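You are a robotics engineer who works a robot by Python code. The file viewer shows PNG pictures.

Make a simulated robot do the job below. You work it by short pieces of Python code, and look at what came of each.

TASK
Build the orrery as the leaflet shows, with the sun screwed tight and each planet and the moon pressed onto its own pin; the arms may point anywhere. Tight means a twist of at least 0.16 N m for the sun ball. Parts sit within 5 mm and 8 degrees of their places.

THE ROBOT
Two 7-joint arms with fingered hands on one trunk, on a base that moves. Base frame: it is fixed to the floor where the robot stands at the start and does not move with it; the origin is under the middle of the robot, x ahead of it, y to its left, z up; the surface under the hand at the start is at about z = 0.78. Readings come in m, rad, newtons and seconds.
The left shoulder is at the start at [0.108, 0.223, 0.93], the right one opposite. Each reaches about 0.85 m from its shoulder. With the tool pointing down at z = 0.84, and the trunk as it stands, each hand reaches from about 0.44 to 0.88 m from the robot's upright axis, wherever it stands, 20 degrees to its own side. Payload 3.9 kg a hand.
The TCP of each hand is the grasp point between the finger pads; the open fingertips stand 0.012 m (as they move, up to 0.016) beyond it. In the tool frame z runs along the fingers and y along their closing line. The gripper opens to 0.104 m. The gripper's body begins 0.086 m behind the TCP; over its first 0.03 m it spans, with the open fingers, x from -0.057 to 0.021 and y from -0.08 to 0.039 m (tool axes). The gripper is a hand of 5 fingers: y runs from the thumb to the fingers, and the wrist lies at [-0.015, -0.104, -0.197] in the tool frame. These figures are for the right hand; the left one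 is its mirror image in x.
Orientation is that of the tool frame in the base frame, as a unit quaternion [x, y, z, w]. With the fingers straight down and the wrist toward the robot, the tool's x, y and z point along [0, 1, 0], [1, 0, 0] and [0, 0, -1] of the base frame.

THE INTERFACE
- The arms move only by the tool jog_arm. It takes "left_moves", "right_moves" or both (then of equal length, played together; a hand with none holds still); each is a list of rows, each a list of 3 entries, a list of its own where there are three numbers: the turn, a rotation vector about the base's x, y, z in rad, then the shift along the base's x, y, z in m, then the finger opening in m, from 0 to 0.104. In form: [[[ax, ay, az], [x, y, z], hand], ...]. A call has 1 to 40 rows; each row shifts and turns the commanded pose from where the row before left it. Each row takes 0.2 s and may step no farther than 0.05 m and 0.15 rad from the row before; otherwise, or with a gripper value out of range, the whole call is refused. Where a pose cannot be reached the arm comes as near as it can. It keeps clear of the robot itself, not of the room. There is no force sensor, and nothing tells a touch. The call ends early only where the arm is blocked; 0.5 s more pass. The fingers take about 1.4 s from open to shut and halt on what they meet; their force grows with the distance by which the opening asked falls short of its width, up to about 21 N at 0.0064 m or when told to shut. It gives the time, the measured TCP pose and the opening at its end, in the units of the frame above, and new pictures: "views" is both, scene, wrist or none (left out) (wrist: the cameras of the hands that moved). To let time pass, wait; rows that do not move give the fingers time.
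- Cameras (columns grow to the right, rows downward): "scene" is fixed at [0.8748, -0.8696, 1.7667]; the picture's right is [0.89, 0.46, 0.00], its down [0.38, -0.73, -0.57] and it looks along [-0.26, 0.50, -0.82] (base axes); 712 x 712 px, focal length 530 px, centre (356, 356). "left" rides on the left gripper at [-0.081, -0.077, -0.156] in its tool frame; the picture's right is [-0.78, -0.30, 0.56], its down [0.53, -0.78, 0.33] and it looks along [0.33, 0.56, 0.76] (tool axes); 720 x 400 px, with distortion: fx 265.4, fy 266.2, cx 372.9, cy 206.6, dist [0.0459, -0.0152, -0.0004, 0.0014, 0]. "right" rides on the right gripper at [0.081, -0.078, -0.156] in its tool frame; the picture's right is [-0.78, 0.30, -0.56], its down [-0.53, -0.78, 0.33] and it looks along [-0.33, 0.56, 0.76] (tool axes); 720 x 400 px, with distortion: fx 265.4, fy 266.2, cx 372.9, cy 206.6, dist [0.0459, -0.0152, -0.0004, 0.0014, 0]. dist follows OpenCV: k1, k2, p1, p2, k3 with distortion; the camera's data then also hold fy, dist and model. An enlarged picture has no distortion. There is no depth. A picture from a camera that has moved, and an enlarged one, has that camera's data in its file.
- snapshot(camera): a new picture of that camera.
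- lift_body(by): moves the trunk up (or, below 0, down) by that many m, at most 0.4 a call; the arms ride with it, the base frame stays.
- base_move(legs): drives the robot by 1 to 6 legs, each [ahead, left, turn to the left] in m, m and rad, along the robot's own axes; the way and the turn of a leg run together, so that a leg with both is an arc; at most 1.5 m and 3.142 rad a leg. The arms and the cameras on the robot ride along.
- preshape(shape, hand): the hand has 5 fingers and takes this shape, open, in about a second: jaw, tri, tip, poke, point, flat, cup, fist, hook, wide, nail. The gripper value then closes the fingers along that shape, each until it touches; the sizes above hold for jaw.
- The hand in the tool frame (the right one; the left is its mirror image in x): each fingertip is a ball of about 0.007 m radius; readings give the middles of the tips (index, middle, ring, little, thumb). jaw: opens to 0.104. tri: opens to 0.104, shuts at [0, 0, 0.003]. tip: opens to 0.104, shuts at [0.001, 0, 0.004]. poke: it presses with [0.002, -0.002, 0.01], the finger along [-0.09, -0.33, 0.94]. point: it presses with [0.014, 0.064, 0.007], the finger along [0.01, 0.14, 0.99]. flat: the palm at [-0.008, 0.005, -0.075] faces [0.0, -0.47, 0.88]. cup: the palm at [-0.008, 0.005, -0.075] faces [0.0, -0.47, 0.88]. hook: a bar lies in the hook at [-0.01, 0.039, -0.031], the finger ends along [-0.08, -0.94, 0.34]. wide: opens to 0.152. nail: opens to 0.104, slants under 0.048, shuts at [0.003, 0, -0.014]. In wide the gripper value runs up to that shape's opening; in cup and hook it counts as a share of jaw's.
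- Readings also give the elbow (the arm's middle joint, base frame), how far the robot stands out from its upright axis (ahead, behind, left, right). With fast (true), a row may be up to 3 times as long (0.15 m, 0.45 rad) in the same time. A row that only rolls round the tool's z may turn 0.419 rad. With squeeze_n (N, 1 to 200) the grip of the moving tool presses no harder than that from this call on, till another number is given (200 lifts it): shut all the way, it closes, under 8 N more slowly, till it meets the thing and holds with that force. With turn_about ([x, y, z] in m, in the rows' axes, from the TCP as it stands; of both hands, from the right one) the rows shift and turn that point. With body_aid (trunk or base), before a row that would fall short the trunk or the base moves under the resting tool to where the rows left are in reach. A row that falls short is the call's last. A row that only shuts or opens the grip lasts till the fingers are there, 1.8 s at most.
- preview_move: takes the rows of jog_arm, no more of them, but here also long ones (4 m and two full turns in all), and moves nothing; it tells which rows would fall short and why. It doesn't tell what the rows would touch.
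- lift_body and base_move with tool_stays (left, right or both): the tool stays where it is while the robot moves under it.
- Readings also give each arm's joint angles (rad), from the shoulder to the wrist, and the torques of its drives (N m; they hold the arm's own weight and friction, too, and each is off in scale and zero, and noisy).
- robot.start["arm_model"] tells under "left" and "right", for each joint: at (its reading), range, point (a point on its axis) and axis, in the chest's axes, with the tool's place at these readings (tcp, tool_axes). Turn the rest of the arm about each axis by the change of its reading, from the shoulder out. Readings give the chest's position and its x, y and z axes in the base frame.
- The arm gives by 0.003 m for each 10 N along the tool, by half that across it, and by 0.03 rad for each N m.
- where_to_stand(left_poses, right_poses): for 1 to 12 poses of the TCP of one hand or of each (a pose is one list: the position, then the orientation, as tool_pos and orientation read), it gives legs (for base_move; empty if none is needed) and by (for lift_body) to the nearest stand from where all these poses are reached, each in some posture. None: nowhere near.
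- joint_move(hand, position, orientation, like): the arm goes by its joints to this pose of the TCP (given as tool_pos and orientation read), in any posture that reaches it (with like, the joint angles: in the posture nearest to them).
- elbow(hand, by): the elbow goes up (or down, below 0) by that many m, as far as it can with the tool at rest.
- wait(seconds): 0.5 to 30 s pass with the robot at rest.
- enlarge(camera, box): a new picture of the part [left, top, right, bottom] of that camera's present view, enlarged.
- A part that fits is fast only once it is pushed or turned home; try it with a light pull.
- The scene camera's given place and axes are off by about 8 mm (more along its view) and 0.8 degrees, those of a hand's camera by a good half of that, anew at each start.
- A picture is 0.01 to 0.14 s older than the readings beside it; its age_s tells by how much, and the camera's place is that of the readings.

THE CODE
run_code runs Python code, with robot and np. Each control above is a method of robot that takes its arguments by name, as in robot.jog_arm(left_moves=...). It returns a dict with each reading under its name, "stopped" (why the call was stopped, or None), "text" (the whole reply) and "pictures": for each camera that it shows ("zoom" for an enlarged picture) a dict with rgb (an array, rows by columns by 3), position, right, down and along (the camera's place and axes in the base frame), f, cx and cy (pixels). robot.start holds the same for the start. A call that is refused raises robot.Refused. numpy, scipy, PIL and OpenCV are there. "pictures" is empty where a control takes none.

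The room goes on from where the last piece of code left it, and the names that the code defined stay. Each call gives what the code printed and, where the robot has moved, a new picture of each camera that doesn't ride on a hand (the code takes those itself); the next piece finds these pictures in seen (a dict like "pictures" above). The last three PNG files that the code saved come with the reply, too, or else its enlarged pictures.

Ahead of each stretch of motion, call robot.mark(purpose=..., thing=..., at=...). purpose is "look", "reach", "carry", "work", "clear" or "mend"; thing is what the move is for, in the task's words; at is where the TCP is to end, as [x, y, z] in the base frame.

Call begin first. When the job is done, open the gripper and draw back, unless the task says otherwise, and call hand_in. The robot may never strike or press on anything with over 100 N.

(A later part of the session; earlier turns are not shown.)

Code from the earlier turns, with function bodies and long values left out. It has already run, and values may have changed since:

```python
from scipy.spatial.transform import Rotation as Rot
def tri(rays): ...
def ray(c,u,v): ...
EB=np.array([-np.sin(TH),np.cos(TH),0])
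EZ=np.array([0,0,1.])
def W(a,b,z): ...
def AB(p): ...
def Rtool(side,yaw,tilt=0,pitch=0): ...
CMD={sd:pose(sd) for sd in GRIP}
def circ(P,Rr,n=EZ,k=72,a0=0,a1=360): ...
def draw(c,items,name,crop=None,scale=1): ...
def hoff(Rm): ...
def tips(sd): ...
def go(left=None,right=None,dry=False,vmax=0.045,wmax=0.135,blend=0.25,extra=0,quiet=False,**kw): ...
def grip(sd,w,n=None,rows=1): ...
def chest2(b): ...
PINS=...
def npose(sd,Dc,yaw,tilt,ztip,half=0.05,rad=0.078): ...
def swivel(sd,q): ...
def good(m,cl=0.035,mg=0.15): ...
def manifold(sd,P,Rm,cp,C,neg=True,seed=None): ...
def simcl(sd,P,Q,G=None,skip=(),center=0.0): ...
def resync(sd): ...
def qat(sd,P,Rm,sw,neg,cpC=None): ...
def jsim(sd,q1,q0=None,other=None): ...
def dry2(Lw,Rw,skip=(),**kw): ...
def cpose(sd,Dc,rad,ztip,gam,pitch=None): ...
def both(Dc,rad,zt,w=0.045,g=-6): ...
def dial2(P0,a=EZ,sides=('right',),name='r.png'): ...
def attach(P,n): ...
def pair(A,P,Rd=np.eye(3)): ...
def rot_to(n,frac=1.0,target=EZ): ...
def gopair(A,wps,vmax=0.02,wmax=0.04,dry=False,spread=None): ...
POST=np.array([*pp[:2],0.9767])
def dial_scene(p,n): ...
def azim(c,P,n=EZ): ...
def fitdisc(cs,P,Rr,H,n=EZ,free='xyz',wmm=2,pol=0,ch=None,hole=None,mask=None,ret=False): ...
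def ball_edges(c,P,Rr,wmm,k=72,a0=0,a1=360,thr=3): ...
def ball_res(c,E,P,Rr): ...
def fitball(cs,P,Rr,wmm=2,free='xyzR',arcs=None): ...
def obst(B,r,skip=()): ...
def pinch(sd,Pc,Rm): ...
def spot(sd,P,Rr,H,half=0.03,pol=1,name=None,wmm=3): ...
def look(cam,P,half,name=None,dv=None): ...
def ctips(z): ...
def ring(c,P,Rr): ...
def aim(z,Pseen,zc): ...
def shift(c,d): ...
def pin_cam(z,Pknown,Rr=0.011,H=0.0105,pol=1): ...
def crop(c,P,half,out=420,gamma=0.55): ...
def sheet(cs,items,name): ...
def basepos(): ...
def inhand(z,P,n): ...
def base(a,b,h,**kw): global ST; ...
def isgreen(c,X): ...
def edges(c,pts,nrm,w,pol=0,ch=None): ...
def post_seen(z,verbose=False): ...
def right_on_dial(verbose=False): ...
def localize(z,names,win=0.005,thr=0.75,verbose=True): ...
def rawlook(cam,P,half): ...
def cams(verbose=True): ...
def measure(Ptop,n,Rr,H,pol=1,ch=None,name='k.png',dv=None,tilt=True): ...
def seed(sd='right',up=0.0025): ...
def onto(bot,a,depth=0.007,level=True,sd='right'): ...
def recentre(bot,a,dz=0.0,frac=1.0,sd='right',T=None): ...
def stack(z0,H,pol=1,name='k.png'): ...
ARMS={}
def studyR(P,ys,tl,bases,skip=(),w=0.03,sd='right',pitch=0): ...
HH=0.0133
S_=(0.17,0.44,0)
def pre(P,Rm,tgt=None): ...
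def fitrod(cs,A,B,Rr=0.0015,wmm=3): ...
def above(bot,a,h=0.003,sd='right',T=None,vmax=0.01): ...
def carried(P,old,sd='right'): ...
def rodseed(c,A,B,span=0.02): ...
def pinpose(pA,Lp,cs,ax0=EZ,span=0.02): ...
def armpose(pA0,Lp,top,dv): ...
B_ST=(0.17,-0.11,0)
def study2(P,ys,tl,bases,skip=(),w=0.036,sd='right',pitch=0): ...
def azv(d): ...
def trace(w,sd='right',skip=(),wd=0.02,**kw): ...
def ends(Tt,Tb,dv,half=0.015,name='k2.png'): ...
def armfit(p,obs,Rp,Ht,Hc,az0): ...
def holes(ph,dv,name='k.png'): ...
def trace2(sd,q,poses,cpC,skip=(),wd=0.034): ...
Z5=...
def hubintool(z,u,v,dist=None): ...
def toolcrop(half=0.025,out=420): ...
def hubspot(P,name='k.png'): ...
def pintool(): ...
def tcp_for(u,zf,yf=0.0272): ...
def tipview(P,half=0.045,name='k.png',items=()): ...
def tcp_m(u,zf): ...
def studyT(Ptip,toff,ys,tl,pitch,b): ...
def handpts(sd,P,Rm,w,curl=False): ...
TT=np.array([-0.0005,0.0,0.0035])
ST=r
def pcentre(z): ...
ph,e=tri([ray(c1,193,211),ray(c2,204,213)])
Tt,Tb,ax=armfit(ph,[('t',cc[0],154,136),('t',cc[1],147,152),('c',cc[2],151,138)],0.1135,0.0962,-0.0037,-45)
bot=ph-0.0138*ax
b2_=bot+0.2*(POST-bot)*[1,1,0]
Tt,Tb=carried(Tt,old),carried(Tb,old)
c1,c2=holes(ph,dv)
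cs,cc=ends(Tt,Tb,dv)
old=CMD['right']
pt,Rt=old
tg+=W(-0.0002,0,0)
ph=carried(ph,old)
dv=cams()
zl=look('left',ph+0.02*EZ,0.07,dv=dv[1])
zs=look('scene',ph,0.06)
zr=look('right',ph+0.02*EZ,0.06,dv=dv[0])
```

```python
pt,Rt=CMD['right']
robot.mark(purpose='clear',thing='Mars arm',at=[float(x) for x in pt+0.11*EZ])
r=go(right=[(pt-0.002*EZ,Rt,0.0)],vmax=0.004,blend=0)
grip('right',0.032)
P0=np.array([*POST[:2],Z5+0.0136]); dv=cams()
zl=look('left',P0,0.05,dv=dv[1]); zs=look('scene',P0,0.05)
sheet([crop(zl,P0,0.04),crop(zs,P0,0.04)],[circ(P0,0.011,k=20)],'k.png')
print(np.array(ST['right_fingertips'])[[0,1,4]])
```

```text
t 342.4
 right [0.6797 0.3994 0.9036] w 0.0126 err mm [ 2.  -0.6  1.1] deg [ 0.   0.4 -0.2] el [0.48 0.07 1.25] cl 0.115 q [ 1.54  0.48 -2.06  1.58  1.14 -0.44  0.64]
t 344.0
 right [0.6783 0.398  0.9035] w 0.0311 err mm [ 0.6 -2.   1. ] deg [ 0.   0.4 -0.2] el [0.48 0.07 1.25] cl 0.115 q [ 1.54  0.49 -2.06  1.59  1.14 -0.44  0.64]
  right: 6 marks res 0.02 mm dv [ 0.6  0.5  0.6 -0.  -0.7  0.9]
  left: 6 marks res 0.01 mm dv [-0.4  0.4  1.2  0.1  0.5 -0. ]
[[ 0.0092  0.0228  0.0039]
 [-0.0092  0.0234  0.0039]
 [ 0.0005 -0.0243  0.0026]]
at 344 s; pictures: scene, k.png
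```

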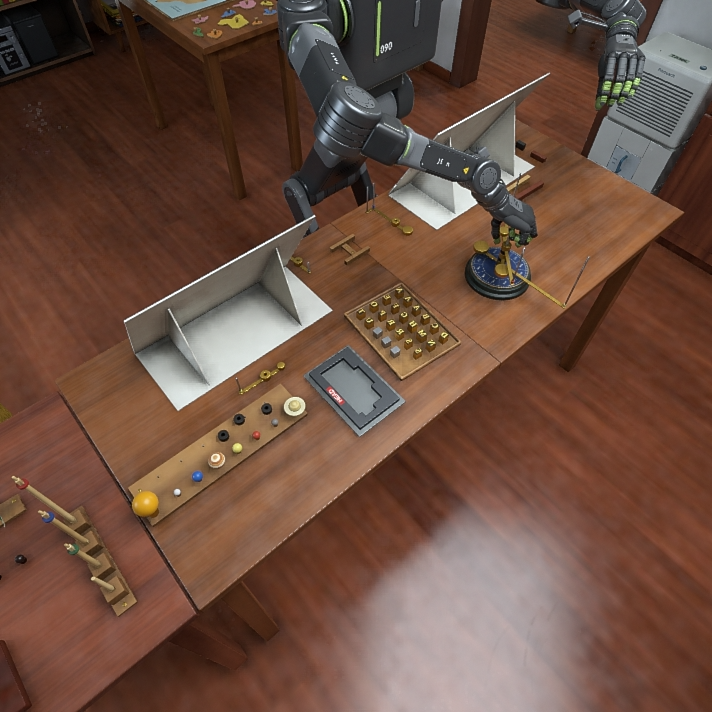

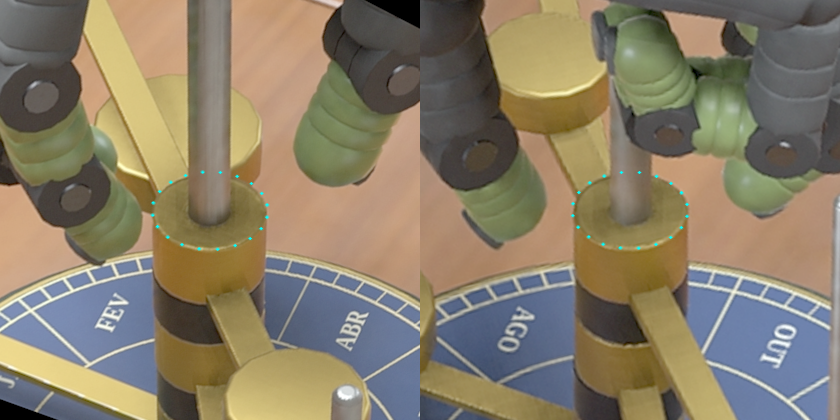

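```python
Z6=Z5+0.0136
PINS['Mpin']=(np.array([*(POST+0.1135*azv(-45))[:2],0.78]),0.987,0.003); PINS['Mcw']=(np.array([*(POST-0.049*azv(-45))[:2],0.78]),0.889,0.0135)
Ms=[(0.17,0.05,0),(0.17,0.12,0),(0.17,0.2,0)]
for nm,ys in (('sp2',[-10,10,30,50,70]),('sp3',[10,30,50,70,90]),('sp1',[30,60,75,90,105])):
    print(nm); study2(np.array([*PINS[nm][0][:2],0.7986]),ys,0,Ms,skip=(nm,),w=0.03)
print('post'); study2(np.array([*POST[:2],0.90]),[-20,0,20,45,70,90],0,Ms,skip=('post','stand'),w=0.02)
print('post top'); study2(np.array([*POST[:2],1.02]),[-20,0,20,45,70,90],0,Ms,skip=('post','stand'),w=0.02)
print('venus'); study2(np.array([*ARMS['venus'][:2],0.79]),[-25,0,25,60,90,120],0,Ms+[B_ST],skip=(),w=0.03)
```

```text
sp2
(0.17, 0.05, 0) | y-10 h8leaf cl-35 sw24 - | y10 h10peg1 cl-34 sw22 - | y30 h6peg1 cl-24 sw171 - | y50 h3peg1 cl-7 sw19 - | y70 h3peg1 cl10 sw19 -
(0.17, 0.12, 0) | y-10 h8leaf cl-35 sw-20 - | y10 h10peg1 cl-35 sw19 - | y30 h6peg1 cl-17 sw167 - | y50 h3peg1 cl-4 sw166 - | y70 h3peg1 cl-4 sw15 -
(0.17, 0.2, 0) | y-10 h8leaf cl-33 sw1 - | y10 h10peg1 cl-19 sw159 - | y30 h6peg1 cl-11 sw155 - | y50 h3peg1 cl-27 sw7 - | y70 h3peg1 cl-13 sw11 -
sp3
(0.17, 0.05, 0) | y10 h2Bvenu cl-29 sw21 - | y30 h1Bvenu cl-7 sw19 - | y50 h8Bvenu cl15 sw16 - | y70 h5sp2 cl27 sw17 [[0, 17]] | y90 h3sp2 cl32 sw22 [[2, 21]]
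(0.17, 0.12, 0) | y10 h2Bvenu cl-10 sw158 - | y30 h1Bvenu cl-4 sw159 - | y50 h8Bvenu cl-10 sw11 - | y70 h5sp2 cl-2 sw14 - | y90 h3sp2 cl5 sw20 -
(0.17, 0.2, 0) | y10 h2Bvenu cl-12 sw148 - | y30 h1Bvenu cl-8 sw144 - | y50 h8Bvenu cl-25 sw174 - | y70 h5 - | y90 h3 -
sp1
(0.17, 0.05, 0) | y30 h-1ring cl-8 sw27 - | y60 h-1ring cl12 sw24 - | y75 h-1ring cl26 sw24 [[16, 23]] | y90 h4ring cl40 sw27 [[9, 26]] | y105 h6peg0 cl54 sw31 [[3, 31]]
(0.17, 0.12, 0) | y30 h-1ring cl-8 sw168 - | y60 h-1ring cl2 sw19 - | y75 h-1ring cl16 sw20 [[20, 20]] | y90 h4ring cl29 sw23 [[9, 22]] | y105 h6peg0 cl41 sw29 [[5, 28]]
(0.17, 0.2, 0) | y30 h-1ring cl0 sw161 - | y60 h-1ring cl-7 sw12 - | y75 h-1ring cl5 sw16 - | y90 h4ring cl12 sw19 - | y105 h6 -
post
(0.17, 0.05, 0) | y-20 h16 - | y0 h20 - | y20 h25 - | y45 h26 - | y70 h19 - | y90 h15 -
(0.17, 0.12, 0) | y-20 h16 - | y0 h20 - | y20 h25 - | y45 h26 - | y70 h19 - | y90 h15 -
(0.17, 0.2, 0) | y-20 h16 - | y0 h20 - | y20 h25Mcw cl117 sw27 [[-28, 27]] | y45 h26Mcw cl112 sw26 [[-19, 44]] | y70 h19Mcw cl133 sw47 [[-45, 46]] | y90 h15 -
post top
(0.17, 0.05, 0) | y-20 h89 - | y0 h91 - | y20 h94 - | y45 h100 - | y70 h102 - | y90 h97 -
(0.17, 0.12, 0) | y-20 h89 - | y0 h91 - | y20 h94 - | y45 h100 - | y70 h102 - | y90 h97 -
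(0.17, 0.2, 0) | y-20 h89 - | y0 h91 - | y20 h94Mpin cl179 sw37 [[-38, 36]] | y45 h100Mpin cl172 sw52 [[-51, 51]] | y70 h102Mpin cl188 sw42 [[-54, 54]] | y90 h97Mpin cl189 sw39 [[-39, 39]]
venus
(0.17, 0.05, 0) | y-25 h-32leaf cl-39 sw-84 - | y0 h-35leaf cl-39 sw-115 - | y25 h-21leaf cl-47 sw-47 - | y60 h-6leaf cl-33 sw26 - | y90 h11venpi cl6 sw29 - | y120 h21venpi cl42 sw35 [[16, 34]]
(0.17, 0.12, 0) | y-25 h-32leaf cl-37 sw-53 - | y0 h-35leaf cl-39 sw-104 - | y25 h-21leaf cl-43 sw-136 - | y60 h-6leaf cl-38 sw-94 - | y90 h11venpi cl-3 sw25 - | y120 h21venpi cl34 sw33 [[18, 33]]
(0.17, 0.2, 0) | y-25 h-32leaf cl-36 sw-73 - | y0 h-35leaf cl-39 sw-98 - | y25 h-21leaf cl-41 sw-25 - | y60 h-6leaf cl-39 sw-93 - | y90 h11venpi cl-10 sw22 - | y120 h21venpi cl26 sw34 [[24, 33]]
(0.17, -0.11, 0) | y-25 h-32leaf cl-39 sw-91 - | y0 h-35leaf cl-39 sw-97 - | y25 h-21leaf cl-43 sw-12 - | y60 h-6leaf cl-12 sw39 - | y90 h11venpi cl19 sw41 [[26, 41]] | y120 h21venpi cl63 sw44 [[11, 43]]
at 344 s; pictures: none, as the robot has not moved
```

```python
for tl in (0,4):
  for nm,ys in (('sp2',[10,25,40,60,80,100]),('sp3',[40,50,60,70,90,110]),('sp1',[75,90,100,110,120])):
    print(nm,tl,end=' '); study2(np.array([*PINS[nm][0][:2],0.7986]),ys,tl,[B_ST],skip=(nm,),w=0.03)
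print({k:AB(v[0])[:2].round(3).tolist() for k,v in PINS.items() if k.startswith('peg')})
```

```text
sp2 0 (0.17, -0.11, 0) | y10 h10peg1 cl-19 sw35 - | y25 h7peg1 cl-10 sw32 - | y40 h5peg1 cl10 sw33 - | y60 h3peg1 cl36 sw33 [[-33, 33]] | y80 h4peg1 cl51 sw32 [[-46, 31]] | y100 h4peg1 cl77 sw33 [[-44, 33]]
sp3 0 (0.17, -0.11, 0) | y40 h3Bvenu cl37 sw30 [[-53, 30]] | y50 h8Bvenu cl41 sw-7 [[-61, 31]] | y60 h8sp2 cl44 sw29 [[-64, 29]] | y70 h5sp2 cl52 sw28 [[-68, 28]] | y90 h3sp2 cl82 sw30 [[-64, 30]] | y110 h4sp2 cl93 sw32 [[-55, 32]]
sp1 0 (0.17, -0.11, 0) | y75 h-1ring cl54 sw36 [[-7, 36]] | y90 h4ring cl67 sw35 [[-16, 35]] | y100 h7peg0 cl74 sw36 [[-14, 35]] | y110 h5peg0 cl78 sw35 [[-12, 35]] | y120 h2peg0 cl83 sw38 [[-9, 37]]
sp2 4 (0.17, -0.11, 0) | y10 h10peg1 cl-19 sw33 - | y25 h7peg1 cl-1 sw32 - | y40 h5peg1 cl19 sw32 [[14, 32]] | y60 h3peg1 cl42 sw32 [[-43, 32]] | y80 h4peg1 cl59 sw30 [[-49, 30]] | y100 h4peg1 cl80 sw34 [[-42, 34]]
sp3 4 (0.17, -0.11, 0) | y40 h2Bvenu cl44 sw24 [[-58, 30]] | y50 h6Bvenu cl46 sw-9 [[-66, 29]] | y60 h8sp2 cl50 sw-11 [[-68, 27]] | y70 h5sp2 cl59 sw7 [[-68, 27]] | y90 h3sp2 cl89 sw31 [[-65, 30]] | y110 h3sp2 cl94 sw34 [[-52, 34]]
sp1 4 (0.17, -0.11, 0) | y75 h-1ring cl61 sw35 [[-13, 34]] | y90 h3ring cl71 sw35 [[-15, 34]] | y100 h7ring cl77 sw35 [[-15, 35]] | y110 h5peg0 cl81 sw37 [[-9, 36]] | y120 h2peg0 cl86 sw40 [[-9, 39]]
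{'peg0': [0.595, -0.257], 'peg1': [0.595, -0.307], 'peg2': [0.593, -0.408], 'peg3': [0.592, -0.458], 'peg4': [0.592, -0.507], 'peg5': [0.594, -0.358]}
at 344 s; pictures: none, as the robot has not moved
```

```python
P3=np.array([*PINS['sp3'][0][:2],0.7988]); R3=Rtool('right',55,1,-1.5); Pg=P3-R3@TT
Pp,Rp=pre(np.array([*Pg[:2],1.02])+W(0.03,0,0),R3,B_ST); print(AB(Pp))
pt,Rt=CMD['right']
w=[(pt+0.05*EZ,Rt),(pt+0.105*EZ,Rt),(W(0.66,0.33,1.03),Rt),(Pp,Rp,0.032)]
dry2(None,w,skip=('stand',)); print(obst(*handpts('right',Pp-0.4*EB,Rp,0.032,True)))
r=go(right=w)
Z6=stack(Z6,HH,pol=0)
robot.mark(purpose='reach',thing='spacer',at=[float(x) for x in Pg])
base(*B_ST)
w=[(Pg+W(0.015,0,0.1),R3),(Pg+0.022*EZ,R3)]
trace(w+[(Pg,R3)],skip=('sp3',),wd=0.031,vmax=0.04)
```

```text
[0.6339 0.1812 1.02  ]
right 9 ok True armcl 0.152 hand 0.013 post@0 margin 0.51 end q [ 1.77  1.14 -1.98  1.79  1.95 -0.72 -0.51] sw 10
hand to hand 0.182
(0.13069922445542312, 'leaf')
t 346.9
 right [0.6325 0.1814 1.0203] w 0.0312 err mm [-1.4  0.2  0.3] deg [0.3 0.  0. ] el [ 0.34 -0.08  1.29] cl 0.152 q [ 1.76  1.14 -1.96  1.8   1.92 -0.72 -0.49]
top z 0.8885 (expected 0.8894) lateral 0.00 mm res 0.14
t 350.4 None base [ 0.1705 -0.11  ] h 0.1 [('left', [0.667, 0.089, 1.145]), ('right', [0.633, -0.362, 1.02])]
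[ 0.631 -0.363  0.998] True [ 1.71  1.14 -1.98  1.79  1.92 -0.67 -0.52] [ 0.34 -0.62  1.28] 0.107@27 0.109 leaf
[ 0.626 -0.364  0.96 ] True [ 1.64  1.13 -2.    1.77  1.9  -0.59 -0.55] [ 0.34 -0.62  1.26] 0.073@27 0.075 leaf
[ 0.62  -0.364  0.923] True [ 1.56  1.11 -2.02  1.75  1.9  -0.5  -0.59] [ 0.35 -0.62  1.25] 0.043@27 0.044 leaf
[ 0.614 -0.365  0.886] True [ 1.47  1.08 -2.03  1.71  1.9  -0.42 -0.64] [ 0.35 -0.61  1.24] 0.021@27 0.023 leaf
[ 0.605 -0.365  0.849] True [ 1.38  1.06 -2.03  1.67  1.92 -0.35 -0.7 ] [ 0.36 -0.61  1.22] 0.021@27 0.023 leaf
[ 0.602 -0.365  0.819] True [ 1.29  1.02 -2.01  1.61  1.97 -0.31 -0.79] [ 0.36 -0.6   1.2 ] 0.033@27 0.013 Bvenus
[ 0.602 -0.365  0.802] True [ 1.23  1.   -1.97  1.57  2.   -0.3  -0.84] [ 0.36 -0.6   1.19] 0.042@27 0.010 sp2
at 350 s; pictures: scene, k.png
```

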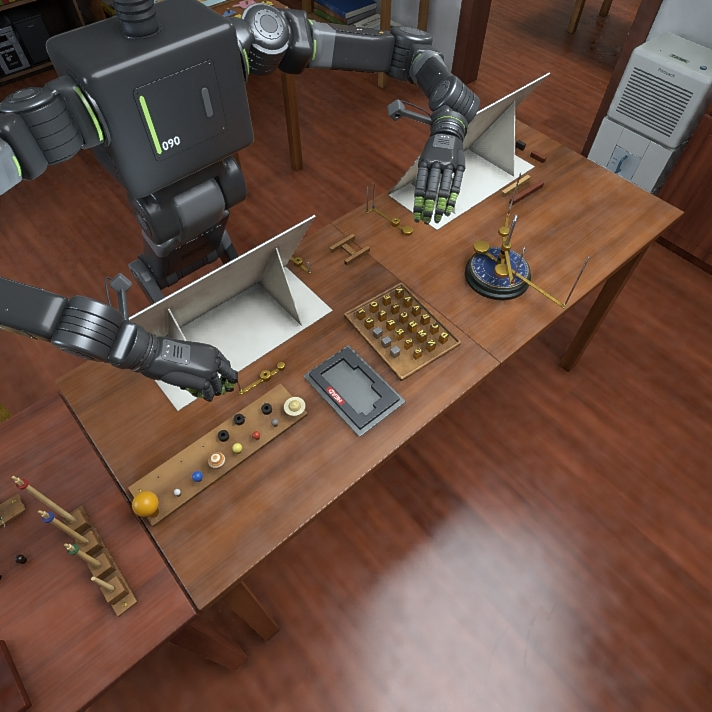

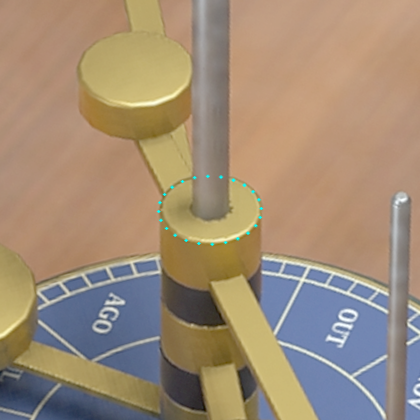

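```python
w=[(Pg+W(0.033,0,0.085),R3),(Pg+W(0.018,0,0.047),R3),(Pg+0.022*EZ,R3)]
trace(w,skip=('sp3',),wd=0.031,vmax=0.03)
r=go(right=w,vmax=0.035)
def spspot(P,name='k.png'):
    p,e,z=spot('right',P,0.011,0.0107); draw(z,[circ(p,0.011,k=36)]+list(ctips(z)[[0,1,4]]),name)
    hx,hy=hoff(z['tool'][1]); d=p-pcentre(z); print('spacer',AB(p),'off x %.2f y %.2f z %.2f mm res %.2f'%(d@hx*1000,d@hy*1000,d[2]*1000,e),'tips z',ctips(z)[[0,1,4],2].round(4)); return p,z
ps,z=spspot(np.array([*P3[:2],0.8008]))
```

```text
[ 0.634 -0.363  1.001] True [ 1.72  1.13 -1.97  1.78  1.93 -0.68 -0.53] [ 0.34 -0.62  1.28] 0.112@27 0.114 leaf
[ 0.635 -0.364  0.971] True [ 1.65  1.11 -1.99  1.75  1.93 -0.62 -0.56] [ 0.35 -0.62  1.27] 0.087@27 0.089 leaf
[ 0.635 -0.364  0.941] True [ 1.59  1.09 -2.    1.71  1.93 -0.56 -0.61] [ 0.35 -0.61  1.26] 0.066@27 0.067 leaf
[ 0.635 -0.365  0.912] True [ 1.52  1.06 -2.    1.67  1.95 -0.5  -0.66] [ 0.36 -0.61  1.24] 0.050@27 0.051 leaf
[ 0.635 -0.365  0.883] True [ 1.44  1.03 -1.99  1.62  1.98 -0.45 -0.71] [ 0.37 -0.6   1.23] 0.042@27 0.043 leaf
[ 0.623 -0.365  0.855] True [ 1.38  1.03 -2.    1.61  1.98 -0.39 -0.75] [ 0.37 -0.6   1.22] 0.034@27 0.030 Bvenus
[ 0.611 -0.365  0.835] True [ 1.33  1.03 -2.01  1.62  1.97 -0.34 -0.77] [ 0.36 -0.6   1.21] 0.033@27 0.016 Bvenus
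[ 0.602 -0.365  0.824] True [ 1.31  1.03 -2.02  1.62  1.96 -0.31 -0.77] [ 0.36 -0.6   1.21] 0.031@27 0.015 Bvenus
t 352.3
 right [ 0.603  -0.3661  0.8249] w 0.0312 err mm [ 0.8 -1.4  0.6] deg [ 0.3 -0.1  0.3] el [ 0.36 -0.61  1.21] cl 0.029 q [ 1.31  1.03 -2.02  1.63  1.96 -0.31 -0.77]
spacer [ 0.603  -0.3648  0.8008] off x -0.58 y 0.18 z -19.83 mm res 0.08 tips z [0.8213 0.8209 0.821 ]
at 352 s; pictures: scene, k.png
```

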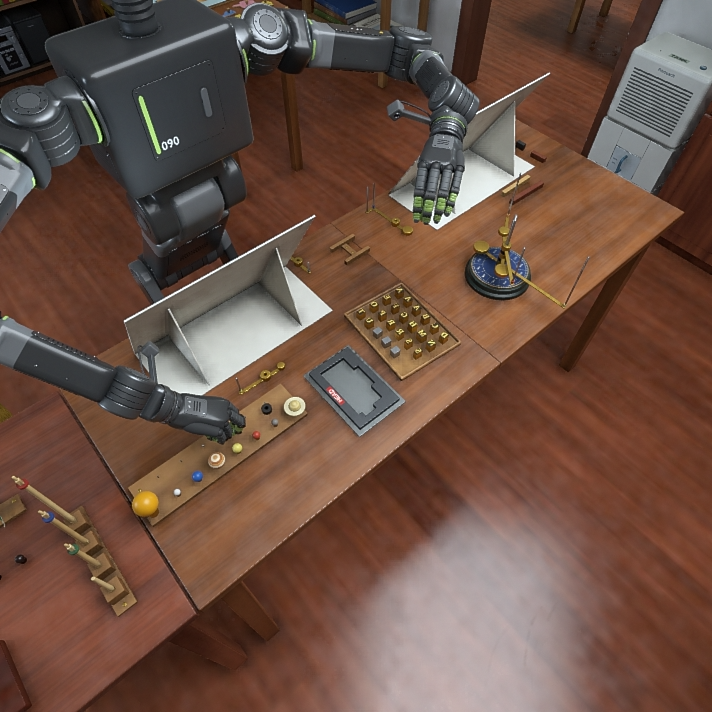

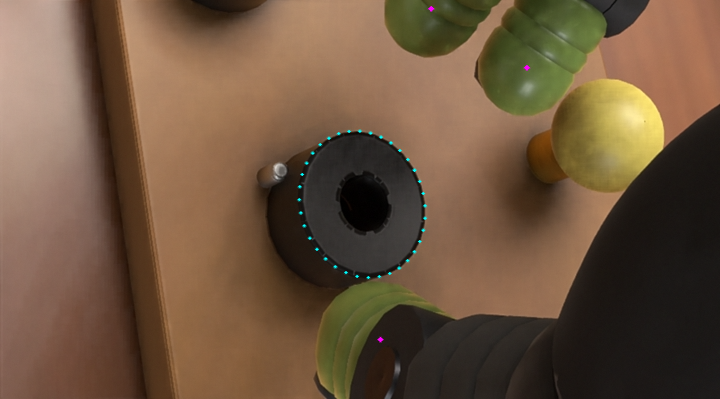

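```python
tg=aim(z,ps,0.7986); pt,Rt=CMD['right']; d=tg-pt; tg=pt+d*[0.7,0.7,1]; print(AB(d))
r=go(right=[(tg+0.009*EZ,Rt,0.031),(tg,Rt,0.031)],vmax=0.008,blend=0)
ps,z=spspot(ps,'k0.png'); print(tips('right')[[0,1,4],2])
if np.linalg.norm((ps-pcentre(z))[:2])<0.002:
    grip('right',0.0,7)
    T_=np.array(ST['right_fingertips'])[[0,1,4]]; print(T_, 'sep',np.linalg.norm(T_[:2].mean(0)-T_[2]))
    ps2,z=spspot(ps); ca=toolcrop(0.03)
```

```text
[ 0.0006 -0.0002 -0.0221]
t 353.4
 right [ 0.6025 -0.3661  0.8032] w 0.0305 err mm [-0.3 -1.   0.9] deg [ 0.2 -0.1  0.2] el [ 0.36 -0.6   1.19] cl 0.040 q [ 1.23  1.   -1.97  1.57  1.99 -0.3  -0.83]
spacer [ 0.6045 -0.365   0.8008] off x -1.33 y 0.29 z 0.10 mm res 0.05 tips z [0.8013 0.801  0.801 ]
[0.8002 0.7998 0.7998]
t 354.9
 right [ 0.6021 -0.3659  0.8037] w 0.0139 err mm [-0.7 -0.8  1.4] deg [ 0.2 -0.1  0.2] el [ 0.36 -0.6   1.19] cl 0.040 q [ 1.23  1.   -1.97  1.58  1.99 -0.3  -0.83]
[[ 0.0088  0.0146  0.0039]
 [-0.0091  0.0149  0.0037]
 [-0.0002 -0.0138  0.0028]] sep 0.028567551522662913
spacer [ 0.6039 -0.3646  0.8008] off x -1.61 y 1.41 z 1.19 mm res 0.04 tips z [0.8    0.7999 0.8001]
at 355 s; pictures: scene, k0.png, k.png
```

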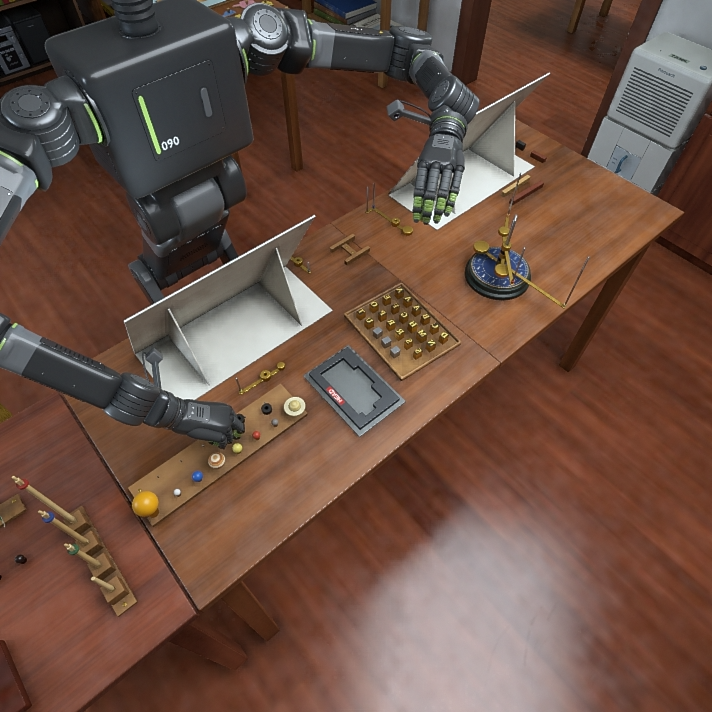

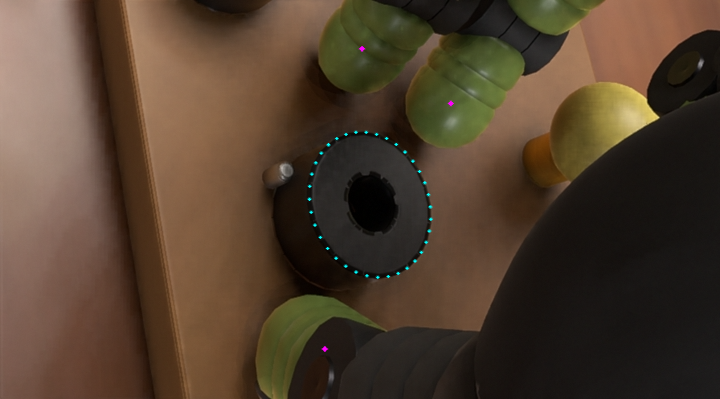

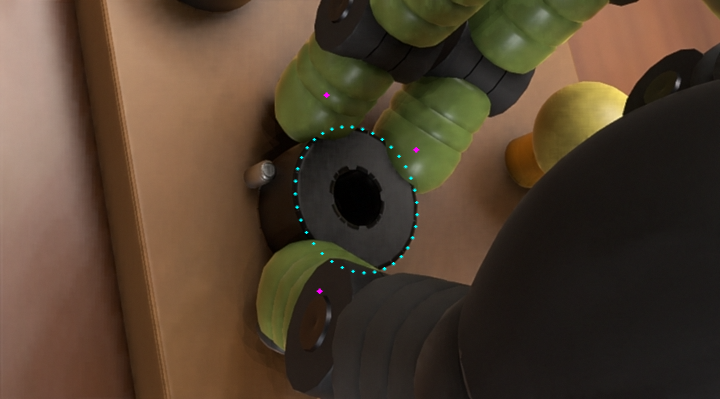

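```python
off=z['tool'][1].T@(ps2-z['tool'][0]); print(off)
robot.mark(purpose='carry',thing='spacer',at=[float(x) for x in POST+0.01*EZ])
old=CMD['right']; pt,Rt=old
r=go(right=[(pt+0.008*EZ,Rt)],vmax=0.004,blend=0); cb=toolcrop(0.03)
r=go(right=[(pt+0.022*EZ,Rt)],vmax=0.003,blend=0); cc_=toolcrop(0.03)
sheet([ca,cb,cc_],[],'k.png'); print(np.array(ST['right_fingertips'])[[0,1,4]])
```

```text
[-0.0012  0.0017  0.0025]
t 355.8
 right [ 0.6026 -0.3659  0.8101] w 0.0140 err mm [-0.2 -0.7 -0.2] deg [ 0.2 -0.1  0.2] el [ 0.36 -0.6   1.2 ] cl 0.036 q [ 1.25  1.01 -1.98  1.6   1.97 -0.3  -0.81]
t 357.3
 right [ 0.6033 -0.3664  0.8249] w 0.0138 err mm [ 0.4 -1.2  0.6] deg [ 0.2 -0.1  0.2] el [ 0.36 -0.61  1.2 ] cl 0.029 q [ 1.3   1.03 -2.    1.63  1.94 -0.32 -0.76]
[[ 0.0085  0.0132  0.0041]
 [-0.0091  0.0149  0.0037]
 [ 0.0002 -0.0149  0.0031]]
at 357 s; pictures: scene, k.png
```

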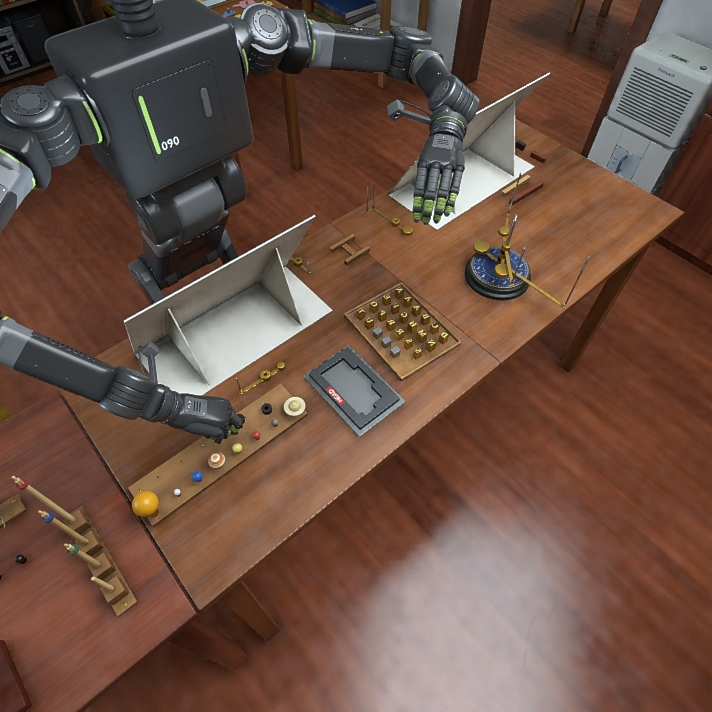

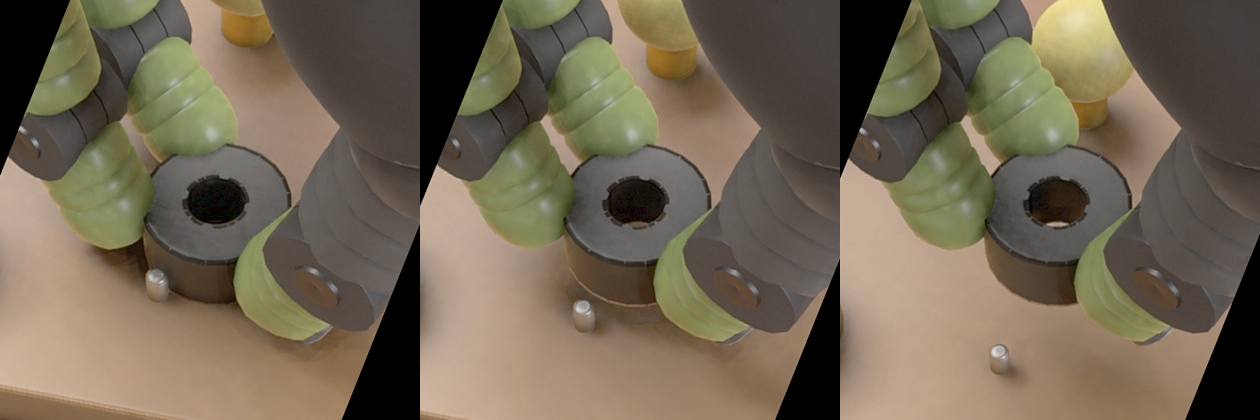

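```python
PINS.pop('sp3',None)
pt,Rt=CMD['right']; Rs_=Rot.from_rotvec(EZ*np.radians(-12)).as_matrix()@Rt
off=np.array([-0.0005,0.001,0.0015])
Pp,Rp=pre(POST+0.04*EZ-Rs_@off,Rs_,S_); print(AB(Pp))
w=[(pt+W(0.016,0,0.026),Rt),(pt+W(0.04,0.01,0.08),Rt),(W(0.67,-0.28,0.99),Rt),(Pp,Rp)]
dry2(None,w)
r=go(right=w)
base(*S_)
top=CMD['right'][0]+CMD['right'][1]@off; print(AB(top-POST))
p,a,bot=measure(top,EZ,0.011,0.0107,pol=1,dv=cams())
```

```text
[ 0.6768 -0.1482  1.0182]
right 9 ok True armcl 0.074 hand 0.026 Bvenus@0 margin 0.43 end q [ 1.87  0.5  -2.13  1.73  1.36 -0.52  0.67] sw 29
hand to hand 0.181
t 359.7
 right [ 0.6746 -0.1492  1.0184] w 0.0145 err mm [-2.1 -1.   0.2] deg [-0.1 -0.  -0.4] el [ 0.47 -0.48  1.33] cl 0.148 q [ 1.86  0.52 -2.1   1.75  1.33 -0.55  0.69]
t 363.7 None base [0.1731 0.451 ] h 0.1 [('left', [0.665, 0.65, 1.145]), ('right', [0.673, 0.415, 1.018])]
[-0.003   0.0142  0.0401]
  right: 7 marks res 0.02 mm dv [ 0.3 -0.3 -0.3 -0.4 -0.4 -0.9]
  left: 6 marks res 0.02 mm dv [-0.5  1.1 -1.   0.9 -0.2 -0.8]
top [0.674  0.4158 1.0167] axis [0.004  0.0076 1.    ] bottom-post mm [-3.4  14.52 29.29] res 0.036 64
at 364 s; pictures: scene, k.png
```

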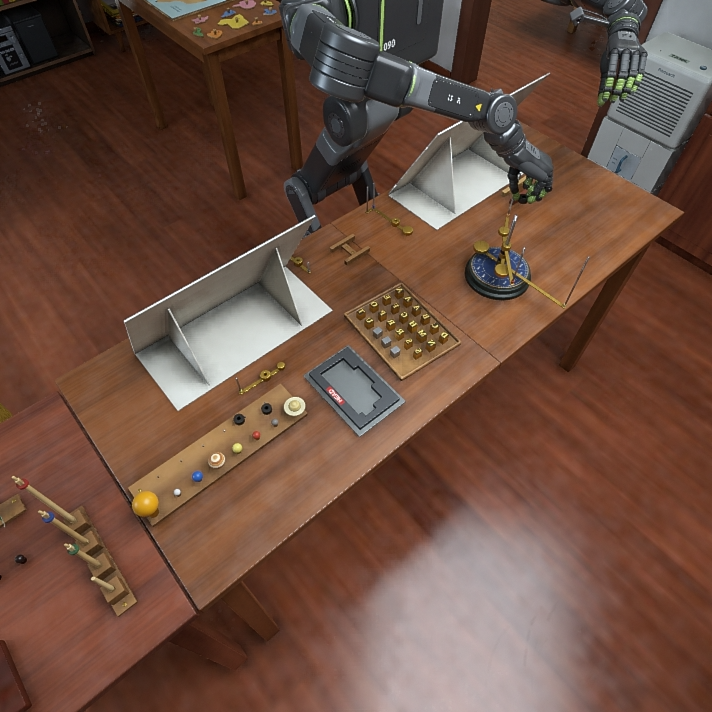

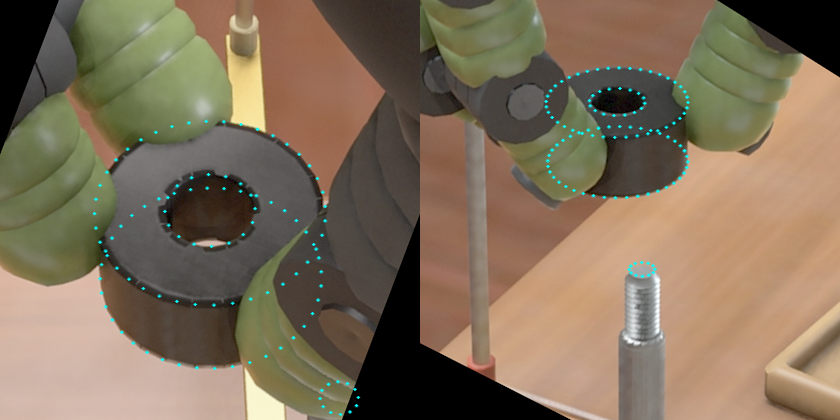

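```python
def thread(p,a,bot):
    old=CMD['right']; above(bot,a,0.003)
    p,a,bot=measure(carried(p,old),EZ,0.011,0.0107,pol=1,dv=cams(False),name='k0.png')
    if not(np.linalg.norm((bot-POST)[:2])<0.0022 and a[2]>0.999): return p,a,bot
    old=CMD['right']; h=bot[2]-POST[2]; b2=bot+0.2*(POST-bot)*[1,1,0]
    go(right=[recentre(b2,a,dz=-0.0015,frac=0.4),recentre(b2,a,dz=-(h+0.0085),frac=0.4)],vmax=0.005,blend=0)
    p,a,bot=measure(carried(p,old),EZ,0.011,0.0107,pol=1,dv=cams(False),name='k1.png')
    if not(np.linalg.norm((bot-POST)[:2])<0.0012 and a[2]>0.999 and bot[2]-POST[2]<-0.006): return p,a,bot
    old=CMD['right']; b2=bot+0.2*(POST-bot)*[1,1,0]
    go(right=[recentre(b2,EZ,dz=-0.002),recentre(b2,EZ,dz=-0.017)],vmax=0.005,blend=0)
    return measure(carried(p,old),EZ,0.011,0.0107,pol=1,dv=cams(False))
p,a,bot=thread(p,a,bot)
```

```text
t 365.0
 right [0.677  0.3997 0.9926] w 0.0120 err mm [ 0.4 -0.8  0.6] deg [0. 0. 0.] el [0.47 0.07 1.32] cl 0.148 q [ 1.8   0.54 -2.12  1.73  1.27 -0.52  0.68]
top [0.6779 0.4008 0.9899] axis [0.0079 0.023  0.9997] bottom-post mm [ 0.45 -0.64  2.49] res 0.046 59
t 366.5
 right [0.6756 0.3982 0.9814] w 0.0120 err mm [-0.6 -2.7  0.4] deg [-0.  -0.1  0. ] el [0.47 0.07 1.31] cl 0.140 q [ 1.77  0.54 -2.12  1.73  1.22 -0.5   0.71]
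top [0.6772 0.4004 0.9787] axis [-0.002   0.0146  0.9999] bottom-post mm [-0.09 -0.97 -8.72] res 0.043 65
t 368.0
 right [0.6756 0.3994 0.9641] w 0.0123 err mm [-0.7 -2.3  0.1] deg [-0.2 -0.1  0. ] el [0.47 0.07 1.3 ] cl 0.130 q [ 1.73  0.53 -2.12  1.71  1.17 -0.49  0.74]
top [0.6772 0.4013 0.9618] axis [-0.0059  0.005   1.    ] bottom-post mm [ -0.09   0.1  -25.58] res 0.065 60
at 368 s; pictures: scene, k0.png, k1.png, k.png
```

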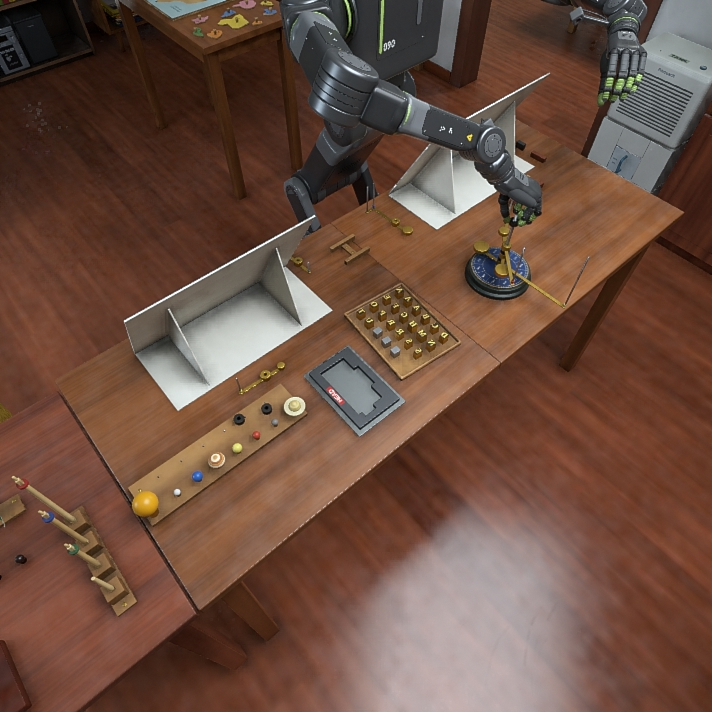

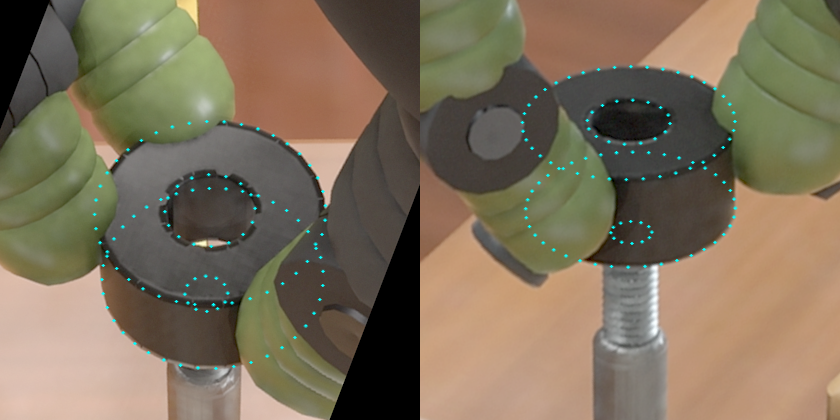

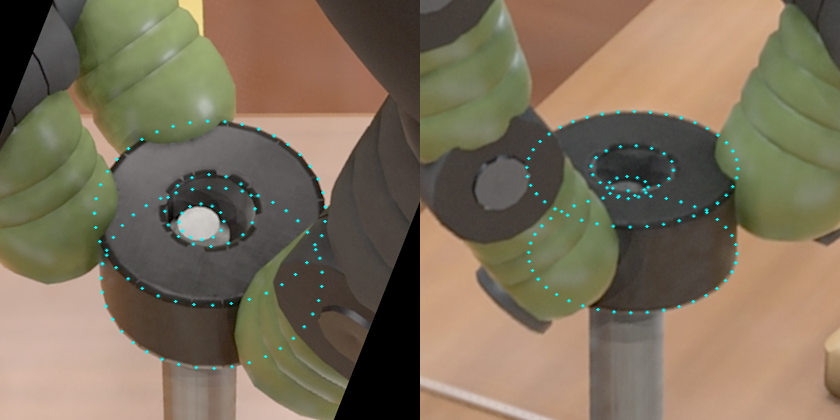

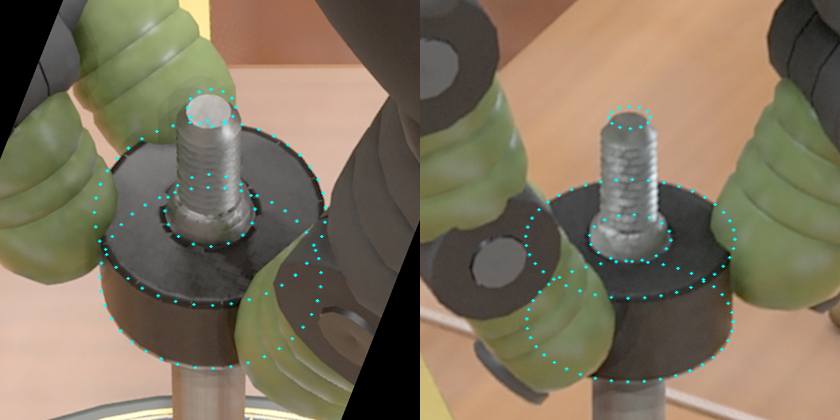

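```python
old=CMD['right']; pt,Rt=old
tg=pt-(bot[2]-0.889-0.001)*EZ; print(tg[2])
go(right=[(tg,Rt)],vmax=0.016,blend=0)
robot.mark(purpose='clear',thing='spacer',at=[float(x) for x in tg+0.11*EZ])
grip('right',0.032)
P0=np.array([*POST[:2],0.9005]); zs=look('scene',P0,0.05); sheet([crop(zs,P0,0.04)],[circ(P0,0.011,k=20)],'k.png')
PE=np.array([*ARMS['earth'][:2],0.790])
bs_=[(0.17,0.44,0),(0.1,0.44,0),(0.04,0.44,0),(0.1,0.52,0),(0.04,0.52,0),(0.05,0.3,0)]
study2(PE,[60,70,80,90,110],0,bs_,skip=('ehub',),w=0.032)
```

```text
0.9028875415824318
t 369.3
 right [0.6764 0.3999 0.9026] w 0.0139 err mm [ 0.1 -1.8 -0.3] deg [-0.2 -0.1  0. ] el [0.48 0.08 1.25] cl 0.107 q [ 1.56  0.5  -2.11  1.62  0.99 -0.44  0.81]
t 371.0
 right [0.6774 0.399  0.9043] w 0.0305 err mm [ 1.1 -2.6  1.4] deg [-0.2 -0.1  0. ] el [0.48 0.08 1.25] cl 0.107 q [ 1.56  0.5  -2.11  1.62  0.99 -0.44  0.81]
(0.17, 0.44, 0) | y60 h8ecw cl48 sw-2 [[-101, 32]] | y70 h12ecw cl49 sw-2 [[-106, 33]] | y80 h16ecw cl48 sw14 [[-106, 33]] | y90 h21ecw cl48 sw31 [[-106, 34]] | y110 h23ecw cl44 sw36 [[-81, 37]]
(0.1, 0.44, 0) | y60 h8ecw cl48 sw-1 [[-102, 36]] | y70 h12ecw cl49 sw15 [[-106, 35]] | y80 h16ecw cl48 sw23 [[-105, 36]] | y90 h21ecw cl48 sw32 [[-105, 37]] | y110 h23ecw cl44 sw40 [[-79, 39]]
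(0.04, 0.44, 0) | y60 h8ecw cl48 sw17 [[-104, 38]] | y70 h12ecw cl49 sw23 [[-107, 38]] | y80 h16ecw cl48 sw32 [[-107, 39]] | y90 h21ecw cl48 sw-4 [[-108, 40]] | y110 h23ecw cl44 sw-7 [[-81, 42]]
(0.1, 0.52, 0) | y60 h8ecw cl48 sw5 [[-113, 25]] | y70 h12ecw cl49 sw14 [[-116, 26]] | y80 h16ecw cl48 sw25 [[-106, 27]] | y90 h21ecw cl48 sw-3 [[-94, 28]] | y110 h23ecw cl44 sw-25 [[-76, 32]]
(0.04, 0.52, 0) | y60 h8ecw cl48 sw13 [[-117, 29]] | y70 h12ecw cl49 sw25 [[-117, 30]] | y80 h16ecw cl48 sw-4 [[-107, 31]] | y90 h21ecw cl48 sw-6 [[-95, 32]] | y110 h23ecw cl44 sw-28 [[-77, 36]]
(0.05, 0.3, 0) | y60 h8ecw cl48 sw5 [[-87, 55]] | y70 h12ecw cl49 sw29 [[-92, 54]] | y80 h16ecw cl48 sw34 [[-91, 54]] | y90 h21ecw cl48 sw45 [[-90, 54]] | y110 h23ecw cl44 sw43 [[-88, 53]]
at 371 s; pictures: scene, k.png
```

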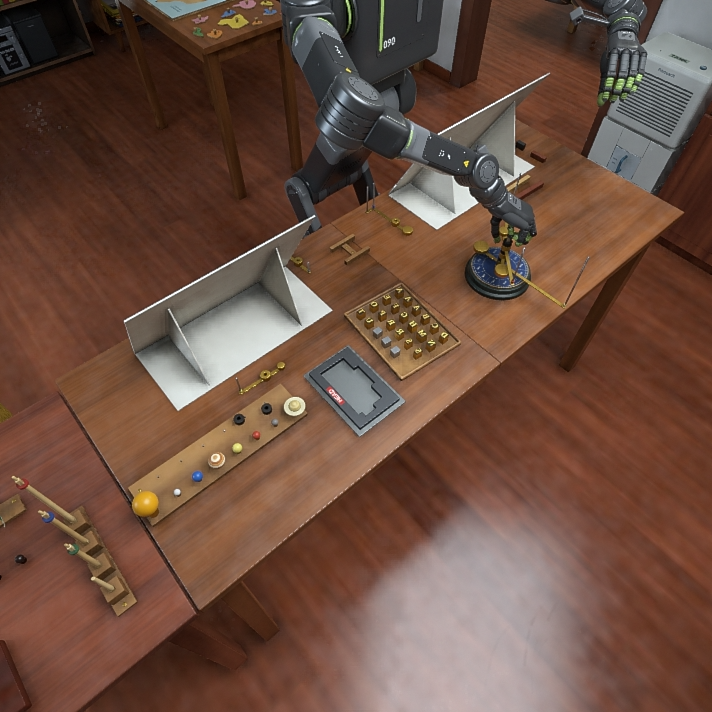

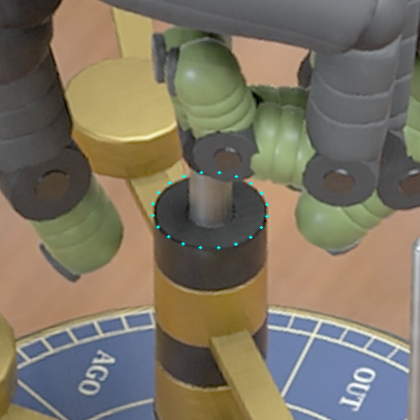

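```python
RE=Rtool('right',88,2,-1.5); PgE=PE-RE@TT
pt,Rt=CMD['right']
w=[(pt+0.05*EZ,Rt),(pt+0.1*EZ,Rt),(W(0.62,0.34,1.005),Rtool('right',55,2,-1.5)),(W(0.52,0.285,0.91),Rtool('right',78,2,-1.5)),(W(0.42,0.315,0.85),RE),(PgE+0.024*EZ,RE)]
trace(w+[(PgE,RE)],skip=('stand','ehub'),wd=0.032)
zs=look('scene',PE+W(-0.03,0,0.03),0.11); sheet([crop(zs,PE+W(-0.03,0,0.03),0.1,600)],[],'k.png')
```

```text
[0.676 0.402 0.928] True [ 1.63  0.51 -2.12  1.65  1.06 -0.45  0.79] [0.48 0.08 1.27] 0.115@27 0.013 post
[0.676 0.402 0.974] True [ 1.74  0.53 -2.13  1.71  1.2  -0.48  0.73] [0.47 0.08 1.31] 0.136@27 0.013 post
[0.675 0.4   1.003] True [ 1.82  0.54 -2.14  1.73  1.33 -0.49  0.62] [0.47 0.08 1.33] 0.154@27 0.023 post
[0.647 0.365 1.005] True [ 1.86  0.67 -2.18  1.83  1.49 -0.44  0.35] [0.44 0.04 1.33] 0.149@27 0.027 post
[0.612 0.335 1.004] True [ 1.88  0.8  -2.2   1.92  1.63 -0.45  0.08] [0.42 0.01 1.33] 0.152@27 0.062 post
[0.583 0.317 0.984] True [ 1.83  0.88 -2.2   1.97  1.71 -0.45 -0.16] [ 0.4  -0.01  1.31] 0.150@27 0.085 post
[0.555 0.301 0.95 ] True [ 1.73  0.95 -2.2   1.99  1.78 -0.44 -0.41] [ 0.39 -0.03  1.29] 0.131@14 0.108 post
[0.527 0.288 0.917] True [ 1.63  1.   -2.19  1.99  1.84 -0.44 -0.66] [ 0.38 -0.04  1.27] 0.098@14 0.115 Scw
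[0.496 0.283 0.893] True [ 1.57  1.02 -2.21  2.02  1.82 -0.42 -0.75] [ 0.37 -0.04  1.26] 0.078@14 0.116 ecw
[0.46  0.296 0.872] True [ 1.54  0.99 -2.29  2.08  1.66 -0.34 -0.66] [ 0.38 -0.04  1.25] 0.073@14 0.078 ecw
[0.424 0.313 0.852] True [ 1.5   0.93 -2.36  2.13  1.36 -0.26 -0.41] [ 0.39 -0.02  1.24] 0.075@13 0.050 ecw
[0.383 0.334 0.833] True [ 1.28  0.94 -2.22  2.19  0.9  -0.35 -0.05] [ 0.38 -0.03  1.2 ] 0.056@26 0.032 ecw
[0.368 0.342 0.814] True [ 1.15  0.92 -2.15  2.17  0.76 -0.38  0.03] [ 0.37 -0.02  1.17] 0.047@26 0.025 ecw
[0.368 0.342 0.794] True [ 1.1   0.9  -2.14  2.11  0.74 -0.35  0.03] [ 0.37 -0.02  1.16] 0.052@26 0.020 ecw
at 371 s; pictures: k.png
```

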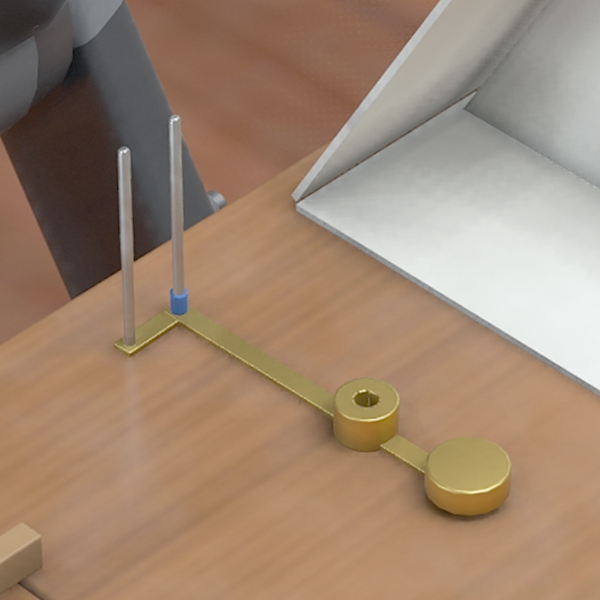

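```python
robot.mark(purpose='reach',thing='Earth arm',at=[float(x) for x in PgE])
r=go(right=w,vmax=0.04)
Z7=stack(0.9005,0.011,pol=1,name='k2.png')
ps,z=hubspot(np.array([*PE[:2],0.7938]))
```

```text
t 375.2
 right [0.3681 0.339  0.8185] w 0.0305 err mm [-0.3 -3.1  1. ] deg [ 0.1 -0.  -0. ] el [ 0.35 -0.03  1.16] cl 0.047 q [ 1.04  0.97 -2.02  2.18  0.86 -0.43 -0.12]
top z 0.9005 (expected 0.9005) lateral 0.00 mm res 0.15
hub [0.3694 0.3433 0.7938] off x -2.16 y 1.93 z -21.39 mm res 0.10 tips z [0.8159 0.8152]
at 375 s; pictures: scene, k2.png, k.png
```

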